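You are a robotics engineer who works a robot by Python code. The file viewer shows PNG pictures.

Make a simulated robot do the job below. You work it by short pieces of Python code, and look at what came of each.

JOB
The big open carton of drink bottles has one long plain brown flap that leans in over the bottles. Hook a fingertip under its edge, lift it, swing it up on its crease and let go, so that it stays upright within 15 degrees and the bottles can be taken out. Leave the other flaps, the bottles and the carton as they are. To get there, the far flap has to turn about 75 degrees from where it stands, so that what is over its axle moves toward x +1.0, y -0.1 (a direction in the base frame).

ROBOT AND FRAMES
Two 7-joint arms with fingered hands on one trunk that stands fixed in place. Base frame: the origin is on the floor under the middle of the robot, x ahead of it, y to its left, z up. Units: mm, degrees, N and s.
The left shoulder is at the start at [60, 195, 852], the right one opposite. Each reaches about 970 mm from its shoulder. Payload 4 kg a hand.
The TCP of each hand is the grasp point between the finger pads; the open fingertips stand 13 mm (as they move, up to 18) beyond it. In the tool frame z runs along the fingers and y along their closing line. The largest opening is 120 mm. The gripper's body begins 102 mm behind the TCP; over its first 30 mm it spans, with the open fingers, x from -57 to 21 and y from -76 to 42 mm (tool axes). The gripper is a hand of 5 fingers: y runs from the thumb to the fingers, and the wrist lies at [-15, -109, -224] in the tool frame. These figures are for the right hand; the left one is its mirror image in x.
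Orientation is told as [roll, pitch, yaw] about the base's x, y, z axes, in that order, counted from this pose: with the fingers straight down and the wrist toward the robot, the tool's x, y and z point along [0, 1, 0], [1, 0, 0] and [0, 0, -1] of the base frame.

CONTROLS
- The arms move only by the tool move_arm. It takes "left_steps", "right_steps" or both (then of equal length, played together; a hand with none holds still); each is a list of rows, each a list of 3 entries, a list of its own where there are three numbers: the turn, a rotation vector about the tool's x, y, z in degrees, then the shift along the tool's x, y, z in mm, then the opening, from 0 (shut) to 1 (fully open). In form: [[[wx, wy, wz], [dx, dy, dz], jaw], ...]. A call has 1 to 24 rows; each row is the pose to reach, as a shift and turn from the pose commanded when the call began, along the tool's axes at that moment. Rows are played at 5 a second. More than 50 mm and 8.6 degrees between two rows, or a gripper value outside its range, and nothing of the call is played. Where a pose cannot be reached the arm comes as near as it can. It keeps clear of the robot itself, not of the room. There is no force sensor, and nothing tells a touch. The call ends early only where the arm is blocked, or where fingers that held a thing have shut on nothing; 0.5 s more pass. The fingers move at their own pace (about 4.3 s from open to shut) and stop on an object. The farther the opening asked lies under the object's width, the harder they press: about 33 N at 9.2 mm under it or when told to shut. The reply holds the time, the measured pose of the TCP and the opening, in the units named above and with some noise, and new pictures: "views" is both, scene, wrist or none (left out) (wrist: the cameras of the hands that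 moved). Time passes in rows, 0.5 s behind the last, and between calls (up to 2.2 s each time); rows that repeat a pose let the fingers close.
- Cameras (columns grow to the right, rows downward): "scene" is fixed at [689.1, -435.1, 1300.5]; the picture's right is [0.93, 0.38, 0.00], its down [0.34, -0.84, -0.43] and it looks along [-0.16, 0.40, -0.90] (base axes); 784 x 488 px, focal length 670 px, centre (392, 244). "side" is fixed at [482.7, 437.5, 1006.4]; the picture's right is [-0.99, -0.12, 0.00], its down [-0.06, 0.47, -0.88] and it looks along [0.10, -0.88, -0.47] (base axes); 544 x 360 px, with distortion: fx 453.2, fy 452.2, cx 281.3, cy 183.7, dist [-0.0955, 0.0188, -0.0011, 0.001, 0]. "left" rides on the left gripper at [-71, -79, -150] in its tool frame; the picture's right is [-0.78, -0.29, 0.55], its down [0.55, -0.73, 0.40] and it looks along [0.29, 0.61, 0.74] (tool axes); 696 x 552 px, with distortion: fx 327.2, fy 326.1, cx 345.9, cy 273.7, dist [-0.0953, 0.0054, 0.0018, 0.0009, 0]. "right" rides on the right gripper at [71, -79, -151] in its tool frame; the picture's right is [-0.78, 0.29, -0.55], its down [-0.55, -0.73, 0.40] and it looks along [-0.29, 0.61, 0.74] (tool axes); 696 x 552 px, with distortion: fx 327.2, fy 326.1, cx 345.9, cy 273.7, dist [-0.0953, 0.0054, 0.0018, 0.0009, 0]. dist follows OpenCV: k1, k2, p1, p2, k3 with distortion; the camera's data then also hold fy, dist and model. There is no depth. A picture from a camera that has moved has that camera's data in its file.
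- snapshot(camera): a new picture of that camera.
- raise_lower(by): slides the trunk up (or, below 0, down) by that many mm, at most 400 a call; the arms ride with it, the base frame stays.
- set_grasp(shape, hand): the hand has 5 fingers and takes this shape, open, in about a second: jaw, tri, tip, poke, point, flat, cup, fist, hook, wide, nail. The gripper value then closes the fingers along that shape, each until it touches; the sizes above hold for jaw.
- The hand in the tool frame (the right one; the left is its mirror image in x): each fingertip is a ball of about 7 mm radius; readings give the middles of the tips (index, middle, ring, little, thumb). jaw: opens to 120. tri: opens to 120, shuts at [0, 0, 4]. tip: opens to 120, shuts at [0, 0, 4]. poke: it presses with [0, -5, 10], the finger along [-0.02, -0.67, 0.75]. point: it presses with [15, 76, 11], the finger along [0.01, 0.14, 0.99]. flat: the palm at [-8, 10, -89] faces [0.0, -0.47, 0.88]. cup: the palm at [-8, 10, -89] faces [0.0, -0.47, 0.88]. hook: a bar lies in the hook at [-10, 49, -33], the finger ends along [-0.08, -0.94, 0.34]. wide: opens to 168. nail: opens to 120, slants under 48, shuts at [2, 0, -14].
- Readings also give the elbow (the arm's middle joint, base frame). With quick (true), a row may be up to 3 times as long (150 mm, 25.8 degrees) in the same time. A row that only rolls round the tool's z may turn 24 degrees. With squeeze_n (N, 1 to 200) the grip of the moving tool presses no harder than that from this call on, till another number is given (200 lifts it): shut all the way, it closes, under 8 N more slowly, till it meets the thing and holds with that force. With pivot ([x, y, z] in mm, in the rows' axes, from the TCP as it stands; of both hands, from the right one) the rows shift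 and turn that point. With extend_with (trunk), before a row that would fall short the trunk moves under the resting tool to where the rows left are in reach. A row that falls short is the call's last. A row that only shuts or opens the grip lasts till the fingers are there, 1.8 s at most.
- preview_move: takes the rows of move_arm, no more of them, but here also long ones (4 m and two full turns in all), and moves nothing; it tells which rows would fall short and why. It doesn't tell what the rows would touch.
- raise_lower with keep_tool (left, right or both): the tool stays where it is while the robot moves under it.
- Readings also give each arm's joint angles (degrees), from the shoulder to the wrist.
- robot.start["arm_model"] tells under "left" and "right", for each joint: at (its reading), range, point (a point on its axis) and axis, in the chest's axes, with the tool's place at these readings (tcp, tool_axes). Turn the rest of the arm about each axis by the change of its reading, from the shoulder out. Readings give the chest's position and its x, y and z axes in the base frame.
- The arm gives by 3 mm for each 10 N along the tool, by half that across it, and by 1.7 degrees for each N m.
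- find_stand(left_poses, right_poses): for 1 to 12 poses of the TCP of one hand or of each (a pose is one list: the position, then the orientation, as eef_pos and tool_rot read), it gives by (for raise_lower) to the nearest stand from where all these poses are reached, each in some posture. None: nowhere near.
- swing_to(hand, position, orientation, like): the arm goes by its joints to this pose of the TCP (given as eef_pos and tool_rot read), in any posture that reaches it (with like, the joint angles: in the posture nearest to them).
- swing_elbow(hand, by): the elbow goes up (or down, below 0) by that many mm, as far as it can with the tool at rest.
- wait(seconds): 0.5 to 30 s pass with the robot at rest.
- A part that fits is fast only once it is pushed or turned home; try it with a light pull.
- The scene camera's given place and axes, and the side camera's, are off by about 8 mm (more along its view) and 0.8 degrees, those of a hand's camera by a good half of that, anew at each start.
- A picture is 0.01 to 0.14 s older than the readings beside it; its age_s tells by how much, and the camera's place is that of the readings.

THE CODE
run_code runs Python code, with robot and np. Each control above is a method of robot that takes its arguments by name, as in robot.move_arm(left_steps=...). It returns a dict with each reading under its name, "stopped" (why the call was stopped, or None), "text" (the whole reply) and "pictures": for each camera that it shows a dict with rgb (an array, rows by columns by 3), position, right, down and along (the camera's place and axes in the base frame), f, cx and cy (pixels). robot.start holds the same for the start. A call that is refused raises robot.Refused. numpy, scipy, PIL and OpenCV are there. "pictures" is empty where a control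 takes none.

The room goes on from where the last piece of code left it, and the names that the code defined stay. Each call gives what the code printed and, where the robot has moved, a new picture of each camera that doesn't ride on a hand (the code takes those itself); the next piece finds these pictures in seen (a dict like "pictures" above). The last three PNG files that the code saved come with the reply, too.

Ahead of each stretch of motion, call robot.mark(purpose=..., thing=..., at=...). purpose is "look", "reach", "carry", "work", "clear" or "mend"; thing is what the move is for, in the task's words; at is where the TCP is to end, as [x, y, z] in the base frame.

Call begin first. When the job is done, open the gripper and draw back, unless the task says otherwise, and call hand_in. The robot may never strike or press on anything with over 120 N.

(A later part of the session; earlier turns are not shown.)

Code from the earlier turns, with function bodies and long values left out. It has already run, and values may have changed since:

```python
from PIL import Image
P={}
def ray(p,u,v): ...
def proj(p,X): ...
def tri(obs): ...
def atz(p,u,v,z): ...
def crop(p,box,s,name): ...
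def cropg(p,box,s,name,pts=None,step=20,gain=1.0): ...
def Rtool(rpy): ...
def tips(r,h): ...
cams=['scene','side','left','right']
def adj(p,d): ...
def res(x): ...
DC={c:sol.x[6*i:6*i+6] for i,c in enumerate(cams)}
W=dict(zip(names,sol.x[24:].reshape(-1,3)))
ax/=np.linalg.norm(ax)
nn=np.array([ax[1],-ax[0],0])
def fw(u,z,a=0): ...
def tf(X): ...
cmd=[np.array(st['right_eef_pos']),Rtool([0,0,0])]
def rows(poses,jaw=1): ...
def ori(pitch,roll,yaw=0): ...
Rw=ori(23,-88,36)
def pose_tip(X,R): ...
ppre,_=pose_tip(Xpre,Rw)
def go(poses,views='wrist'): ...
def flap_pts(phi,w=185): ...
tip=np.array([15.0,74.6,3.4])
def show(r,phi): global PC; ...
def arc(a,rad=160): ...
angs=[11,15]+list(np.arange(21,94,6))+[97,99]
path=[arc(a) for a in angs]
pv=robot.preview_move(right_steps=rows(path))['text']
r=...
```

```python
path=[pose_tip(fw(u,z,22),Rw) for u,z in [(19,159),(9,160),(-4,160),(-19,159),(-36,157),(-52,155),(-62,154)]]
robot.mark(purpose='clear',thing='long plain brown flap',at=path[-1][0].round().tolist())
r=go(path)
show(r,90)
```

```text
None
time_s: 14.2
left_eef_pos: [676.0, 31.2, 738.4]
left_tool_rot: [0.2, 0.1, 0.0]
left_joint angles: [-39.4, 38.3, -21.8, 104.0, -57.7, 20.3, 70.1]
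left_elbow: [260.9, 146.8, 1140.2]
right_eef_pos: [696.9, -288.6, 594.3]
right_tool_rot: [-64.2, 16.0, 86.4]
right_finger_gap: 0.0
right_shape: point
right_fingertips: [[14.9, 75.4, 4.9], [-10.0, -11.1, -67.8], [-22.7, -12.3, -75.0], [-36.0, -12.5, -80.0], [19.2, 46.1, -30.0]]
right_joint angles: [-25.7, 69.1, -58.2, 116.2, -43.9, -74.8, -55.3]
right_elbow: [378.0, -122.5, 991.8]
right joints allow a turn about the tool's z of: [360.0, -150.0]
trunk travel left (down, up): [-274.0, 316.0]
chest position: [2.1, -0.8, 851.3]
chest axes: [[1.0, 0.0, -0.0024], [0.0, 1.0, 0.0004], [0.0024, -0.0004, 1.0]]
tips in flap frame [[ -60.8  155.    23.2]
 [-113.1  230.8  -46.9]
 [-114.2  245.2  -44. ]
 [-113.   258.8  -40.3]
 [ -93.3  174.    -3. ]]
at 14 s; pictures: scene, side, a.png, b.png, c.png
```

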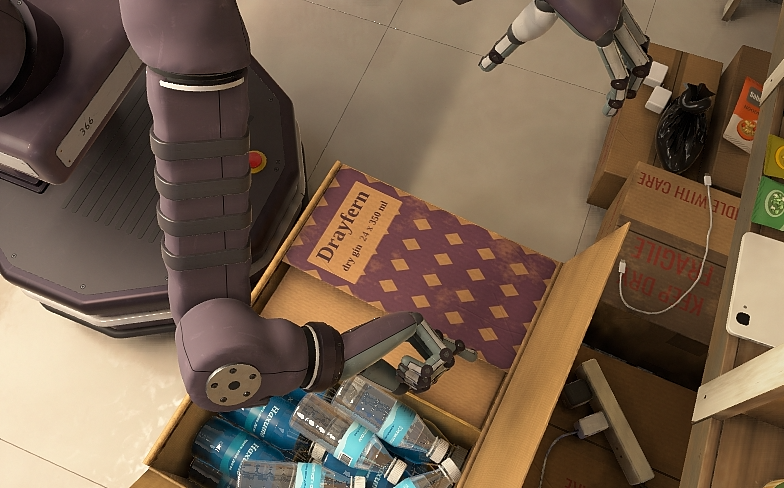

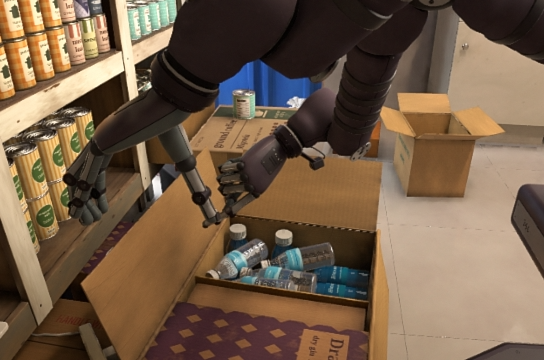

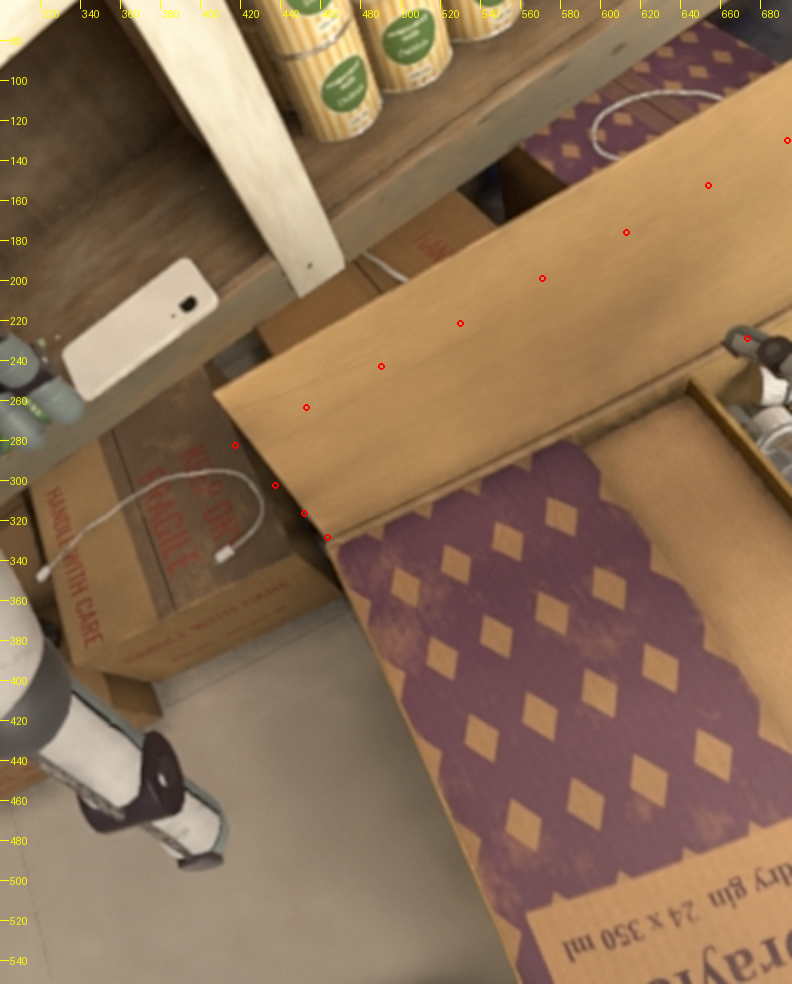

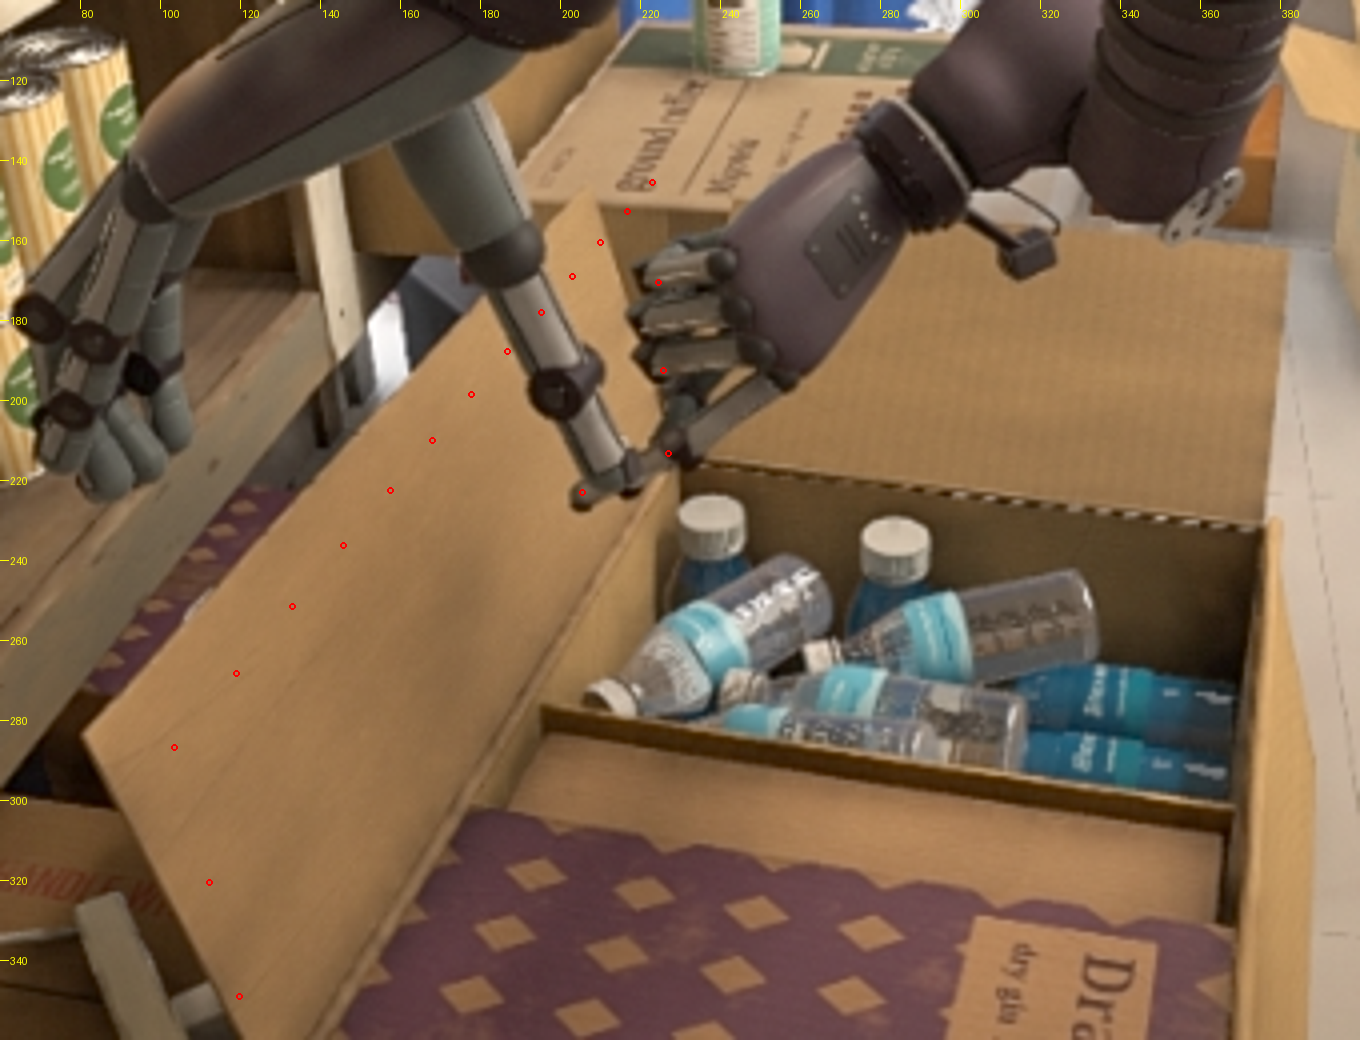

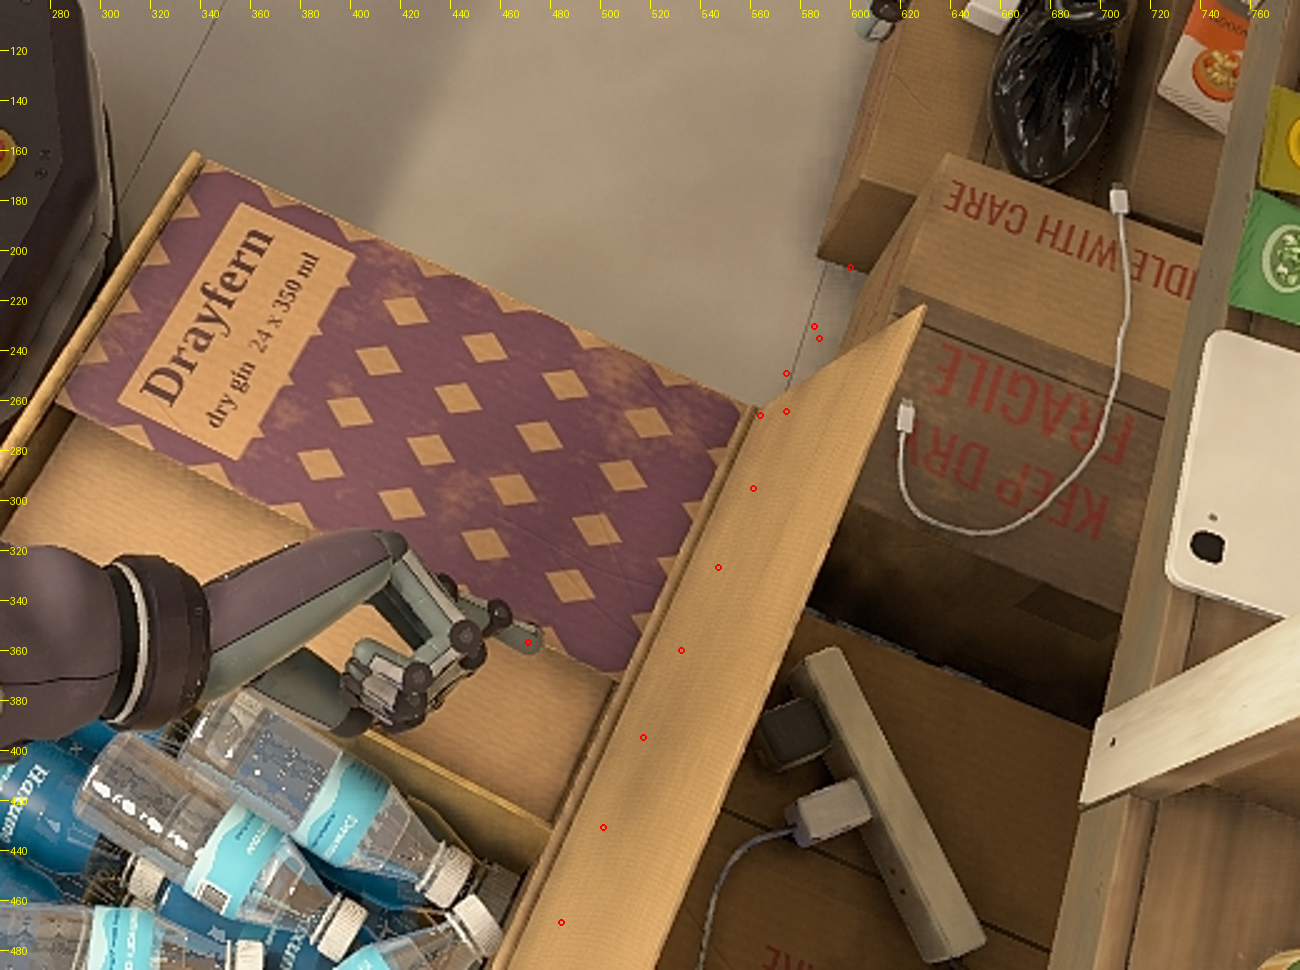

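```python
def tile(items,name,half=14,s=14):
    ims=[]
    for p,(u,v) in items:
        u,v=int(round(u)),int(round(v))
        ims.append(cropg(p,(u-half,v-half,u+half,v+half),s,'tmp.jpg',step=4,gain=1.3))
    w=ims[0].width;n=len(ims);cols=3
    out=Image.new('RGB',(cols*(w+6),((n+cols-1)//cols)*(w+6)))
    for i,im in enumerate(ims): out.paste(im,((i%cols)*(w+6),(i//cols)*(w+6)))
    out.save(name)
items=[(PC['scene'],(630,222)),(PC['left'],(407,257)),(PC['side'],(81,284)),
       (PC['scene'],(564,266)),(PC['left'],(463,330)),(PC['side'],(206,146)),
       (PC['side'],(228,213)),(PC['scene'],(471,356)),(PC['side'],(205,223))]
tile(items,'a.png')
cropg(PC['right'],(0,0,696,552),1.8,'b.png',flap_pts(102),step=50,gain=1.4)
```

```text
at 14 s; pictures: a.png, b.png
```

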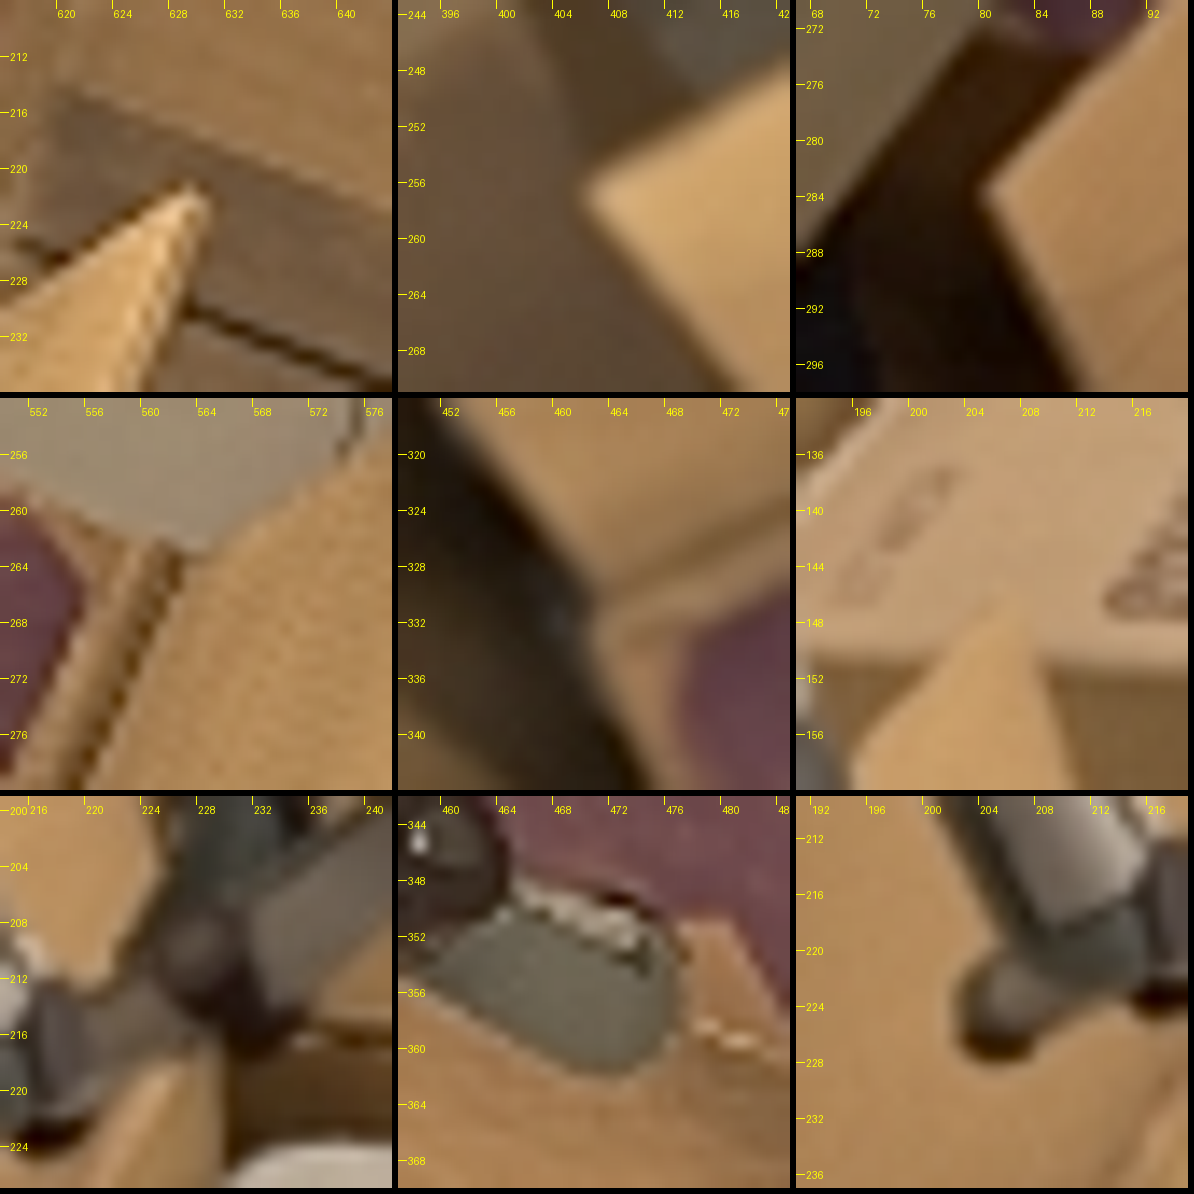

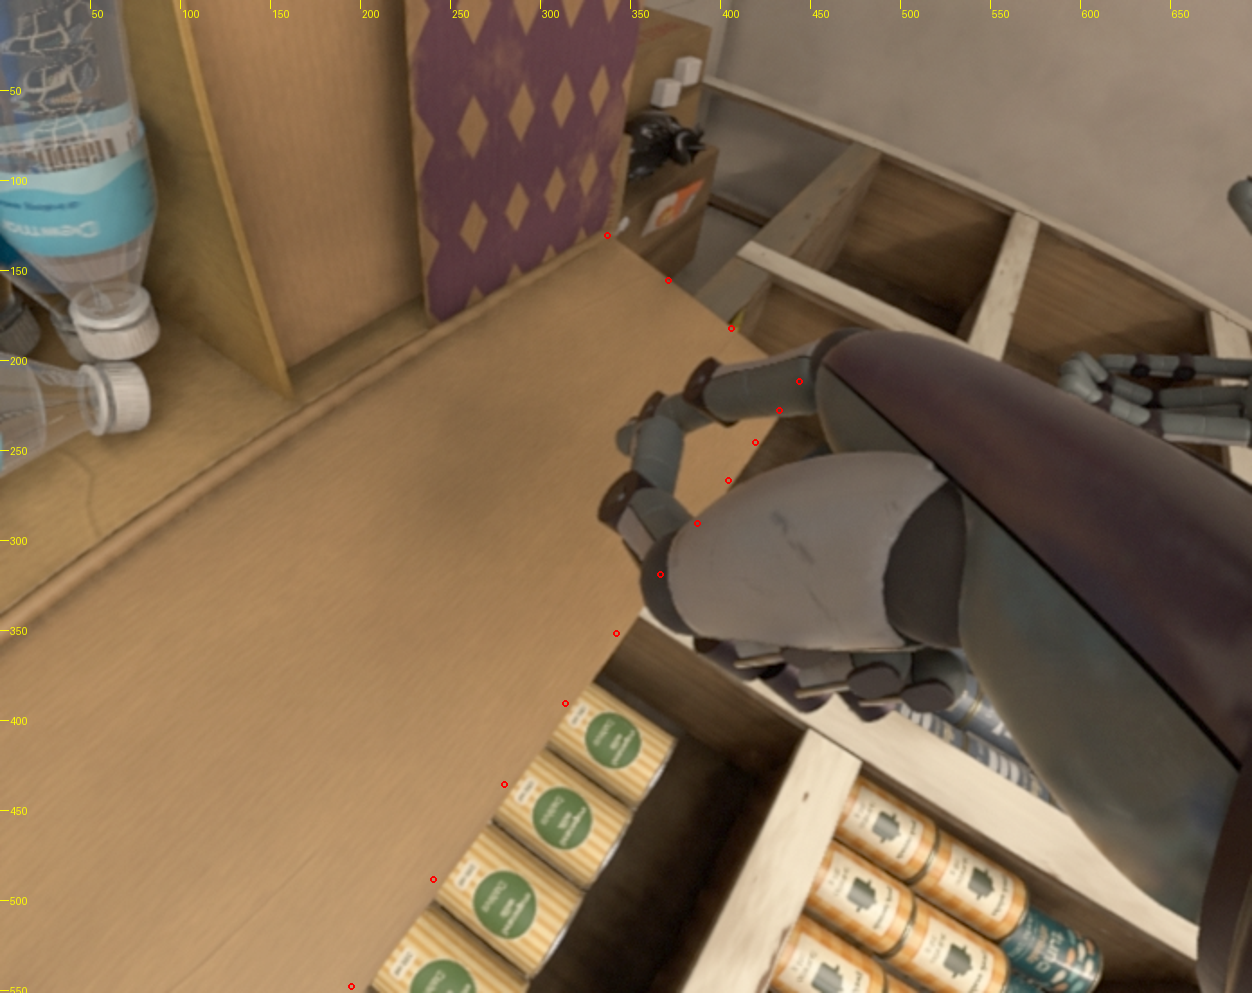

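```python
At,e=tri([(PC['scene'],629.2,221.5),(PC['left'],406.2,257.0),(PC['side'],80.8,283.8)]);print(At,e)
Bt,e=tri([(PC['scene'],562.5,263.5),(PC['left'],463.0,330.5),(PC['right'],609/1.8,232/1.8)]);print(Bt,e)
d=At-Bt;print('lean',np.degrees(np.arctan2(d@nn,d[2])),'width',np.linalg.norm(d))
# far corner: side camera ray against the flap's end plane
o,dd=ray(PC['side'],207.2,146.0);t=((W['D']-o)@ax)/(dd@ax);Ct=o+t*dd
o,dd=ray(PC['side'],228.6,213.5);t=((W['D']-o)@ax)/(dd@ax);Dt=o+t*dd
d=Ct-Dt;print('lean far end',np.degrees(np.arctan2(d@nn,d[2])),np.linalg.norm(d))
# turn from the chord of the top corner
print('turned',2*np.degrees(np.arcsin(np.linalg.norm(At-W['A'])/2/185)))
# check of the vertical on the shelf post's edge
pt,e=tri([(PC['left'],472.7,193.7),(PC['side'],52.9,307.4),(PC['scene'],691.7,421.7)]);print(pt,e)
print(proj(PC['left'],[pt,pt+[0,0,200],pt+[0,0,300]]),proj(PC['side'],[pt,pt+[0,0,200],pt+[0,0,300]]))
cropg(PC['side'],(0,0,300,360),3.5,'a.png',np.array([pt+[0,0,k] for k in range(0,500,50)]),gain=1.2)
```

```text
[819.5  -2.1 585.8] [0.8, 1.0, 0.2]
[779.2   3.9 403.9] [1.2, 0.5, 1.0]
lean 12.609399841156046 width 186.40734964051174
lean far end 13.515144156428978 185.55044744043238
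turned 86.56909053359738
[1004.3 -142.3  380.9] [0.8, 0.5, 0.5]
[[472.67053173 193.29125116]
 [435.61802121 112.95628264]
 [406.22393951  53.03138722]] [[ 52.91319529 307.60447077]
 [ 25.2226897  222.60428886]
 [  9.57958054 171.72829545]]
at 14 s; pictures: a.png
```

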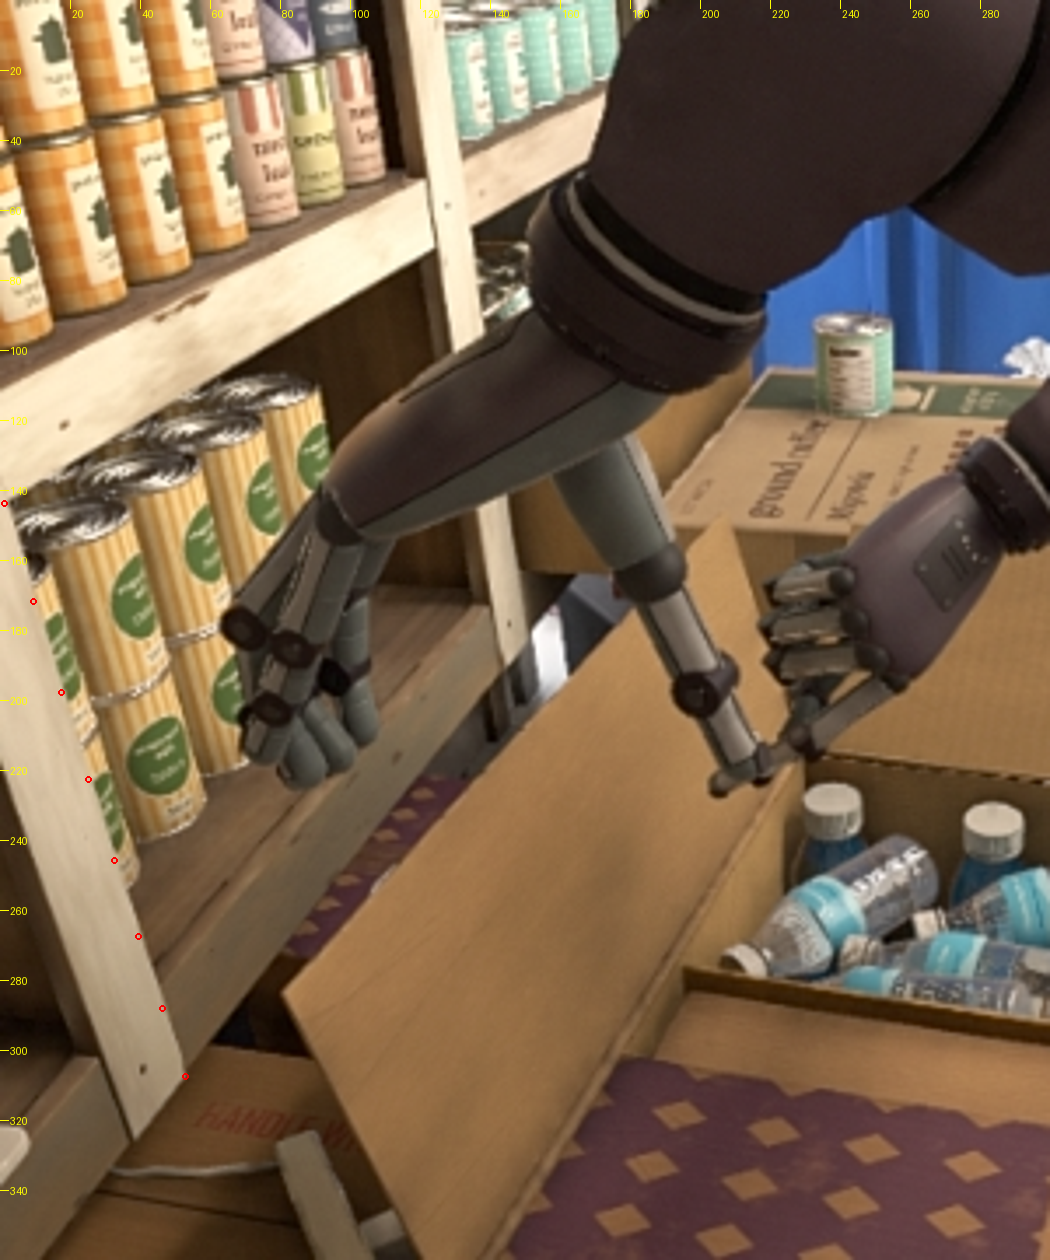

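```python
prev=dict(PC)
Xa=cmd[0]+cmd[1]@tip;Xb=np.array([610,-275,690.])
path=[pose_tip(Xa+(Xb-Xa)*t,Rw) for t in [.1,.28,.5,.72,.9,1]]
pv=robot.preview_move(right_steps=rows(path))['text'];print(pv)
if pv.startswith('every row'):
    robot.mark(purpose='clear',thing='long plain brown flap',at=path[-1][0].round().tolist())
    r=go(path)
    r=robot.set_grasp(shape='jaw',hand='right');print(r['time_s'],r['right_finger_gap'])
PC={c:adj(robot.snapshot(camera=c)['pictures'][c],DC[c]) for c in ['scene','side','left']}
tile([(p[c],uv) for p in (prev,PC) for c,uv in [('scene',(630,222)),('left',(407,257)),('side',(81,284))]],'a.png')
a=np.hstack([P['side']['rgb'][130:360,180:420],PC['side']['rgb'][130:360,180:420]])
Image.fromarray(a).resize((a.shape[1]*3,a.shape[0]*3),Image.BICUBIC).save('b.png')
df=np.abs(P['scene']['rgb'].astype(int)-PC['scene']['rgb'].astype(int))
Image.fromarray(np.clip(df*3,0,255).astype(np.uint8)).save('c.png')
```

```text
every row is in reach
right fingertips at the last pose, as now bent (base frame): [[612.0, -274.0, 689.0], [553.0, -338.0, 765.0], [552.0, -336.0, 780.0], [554.0, -331.0, 793.0], [577.0, -297.0, 708.0]]
None
time_s: 16.0
left_eef_pos: [676.1, 31.1, 738.3]
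left_tool_rot: [0.2, 0.1, 0.0]
left_joint angles: [-39.4, 38.5, -22.0, 104.1, -57.8, 20.0, 70.3]
left_elbow: [261.0, 145.7, 1139.0]
right_eef_pos: [609.6, -342.7, 723.4]
right_tool_rot: [-64.2, 15.9, 86.5]
right_finger_gap: 0.0
right_shape: point
right_fingertips: [[14.9, 75.4, 4.9], [-10.0, -11.1, -67.8], [-22.7, -12.3, -75.0], [-36.0, -12.5, -80.0], [19.2, 46.1, -30.0]]
right_joint angles: [-36.1, 52.5, -79.3, 132.6, -63.4, -80.7, -52.9]
right_elbow: [311.5, -134.1, 1093.3]
right joints allow a turn about the tool's z of: [360.0, -160.0]
trunk travel left (down, up): [-274.0, 316.0]
chest position: [2.9, -0.8, 852.3]
chest axes: [[1.0, 0.0, -0.0022], [0.0, 1.0, 0.0005], [0.0022, -0.0005, 1.0]]
tips in flap frame [[-142.6  284.2  -39. ]
 [-194.8  359.9 -109.3]
 [-195.8  374.3 -106.5]
 [-194.7  387.9 -102.8]
 [-175.   303.1  -65.3]]
16.9 107.4
at 17 s; pictures: scene, side, a.png, b.png, c.png
```

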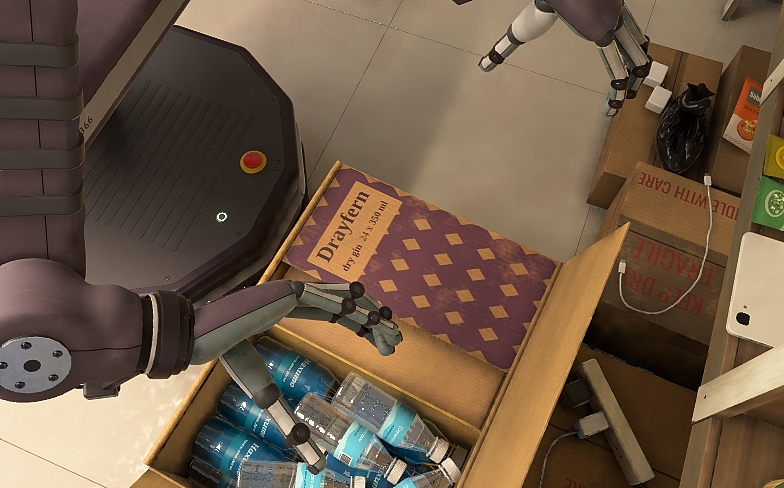

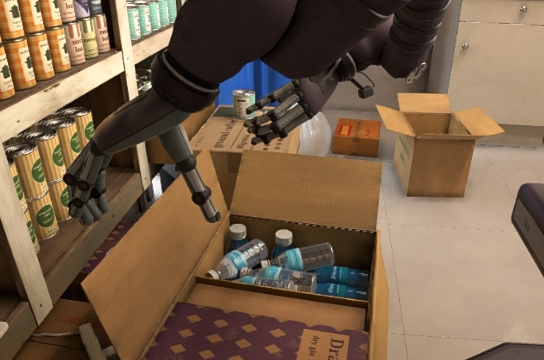

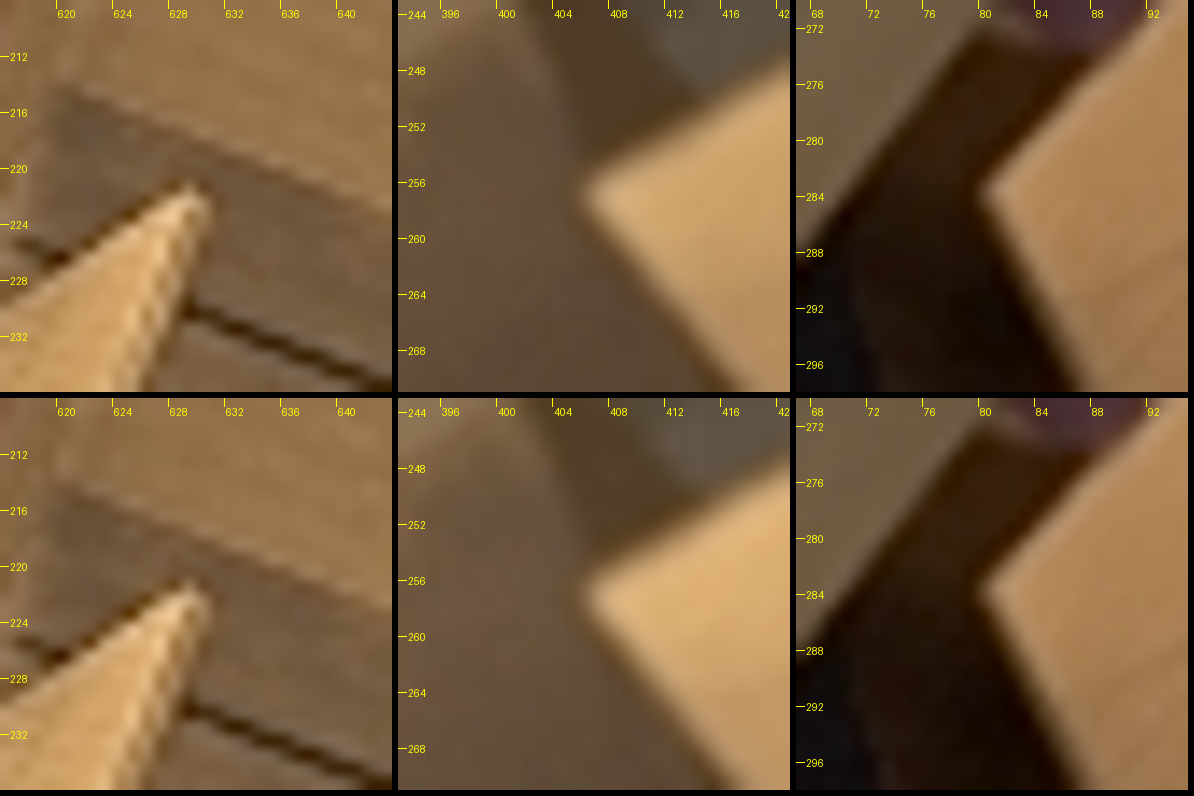

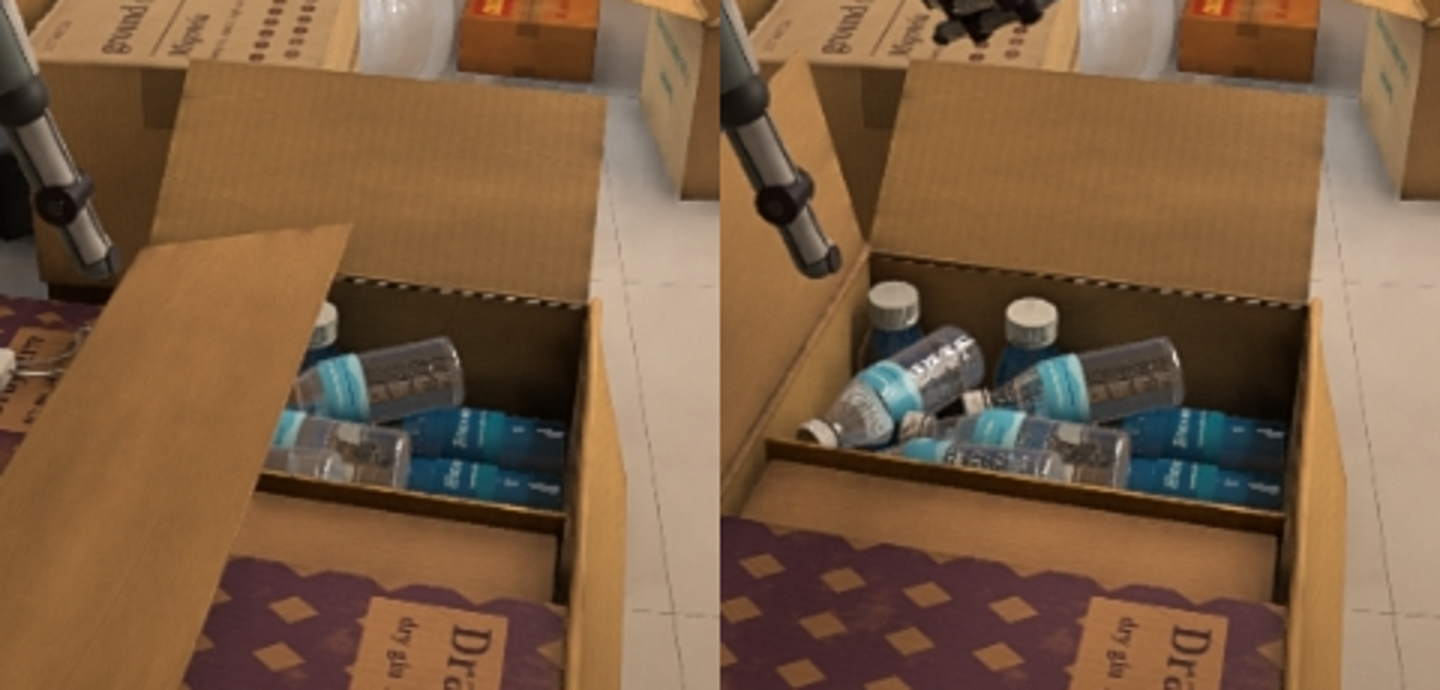

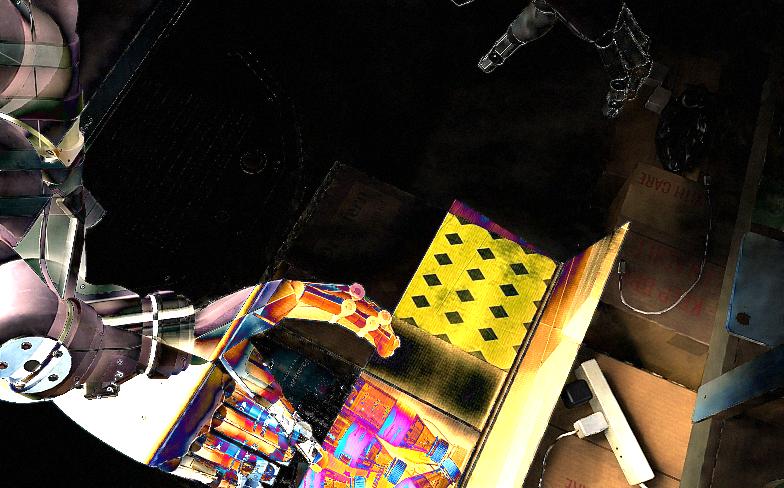

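Request:
hand_in()

```text
Handed in.
```

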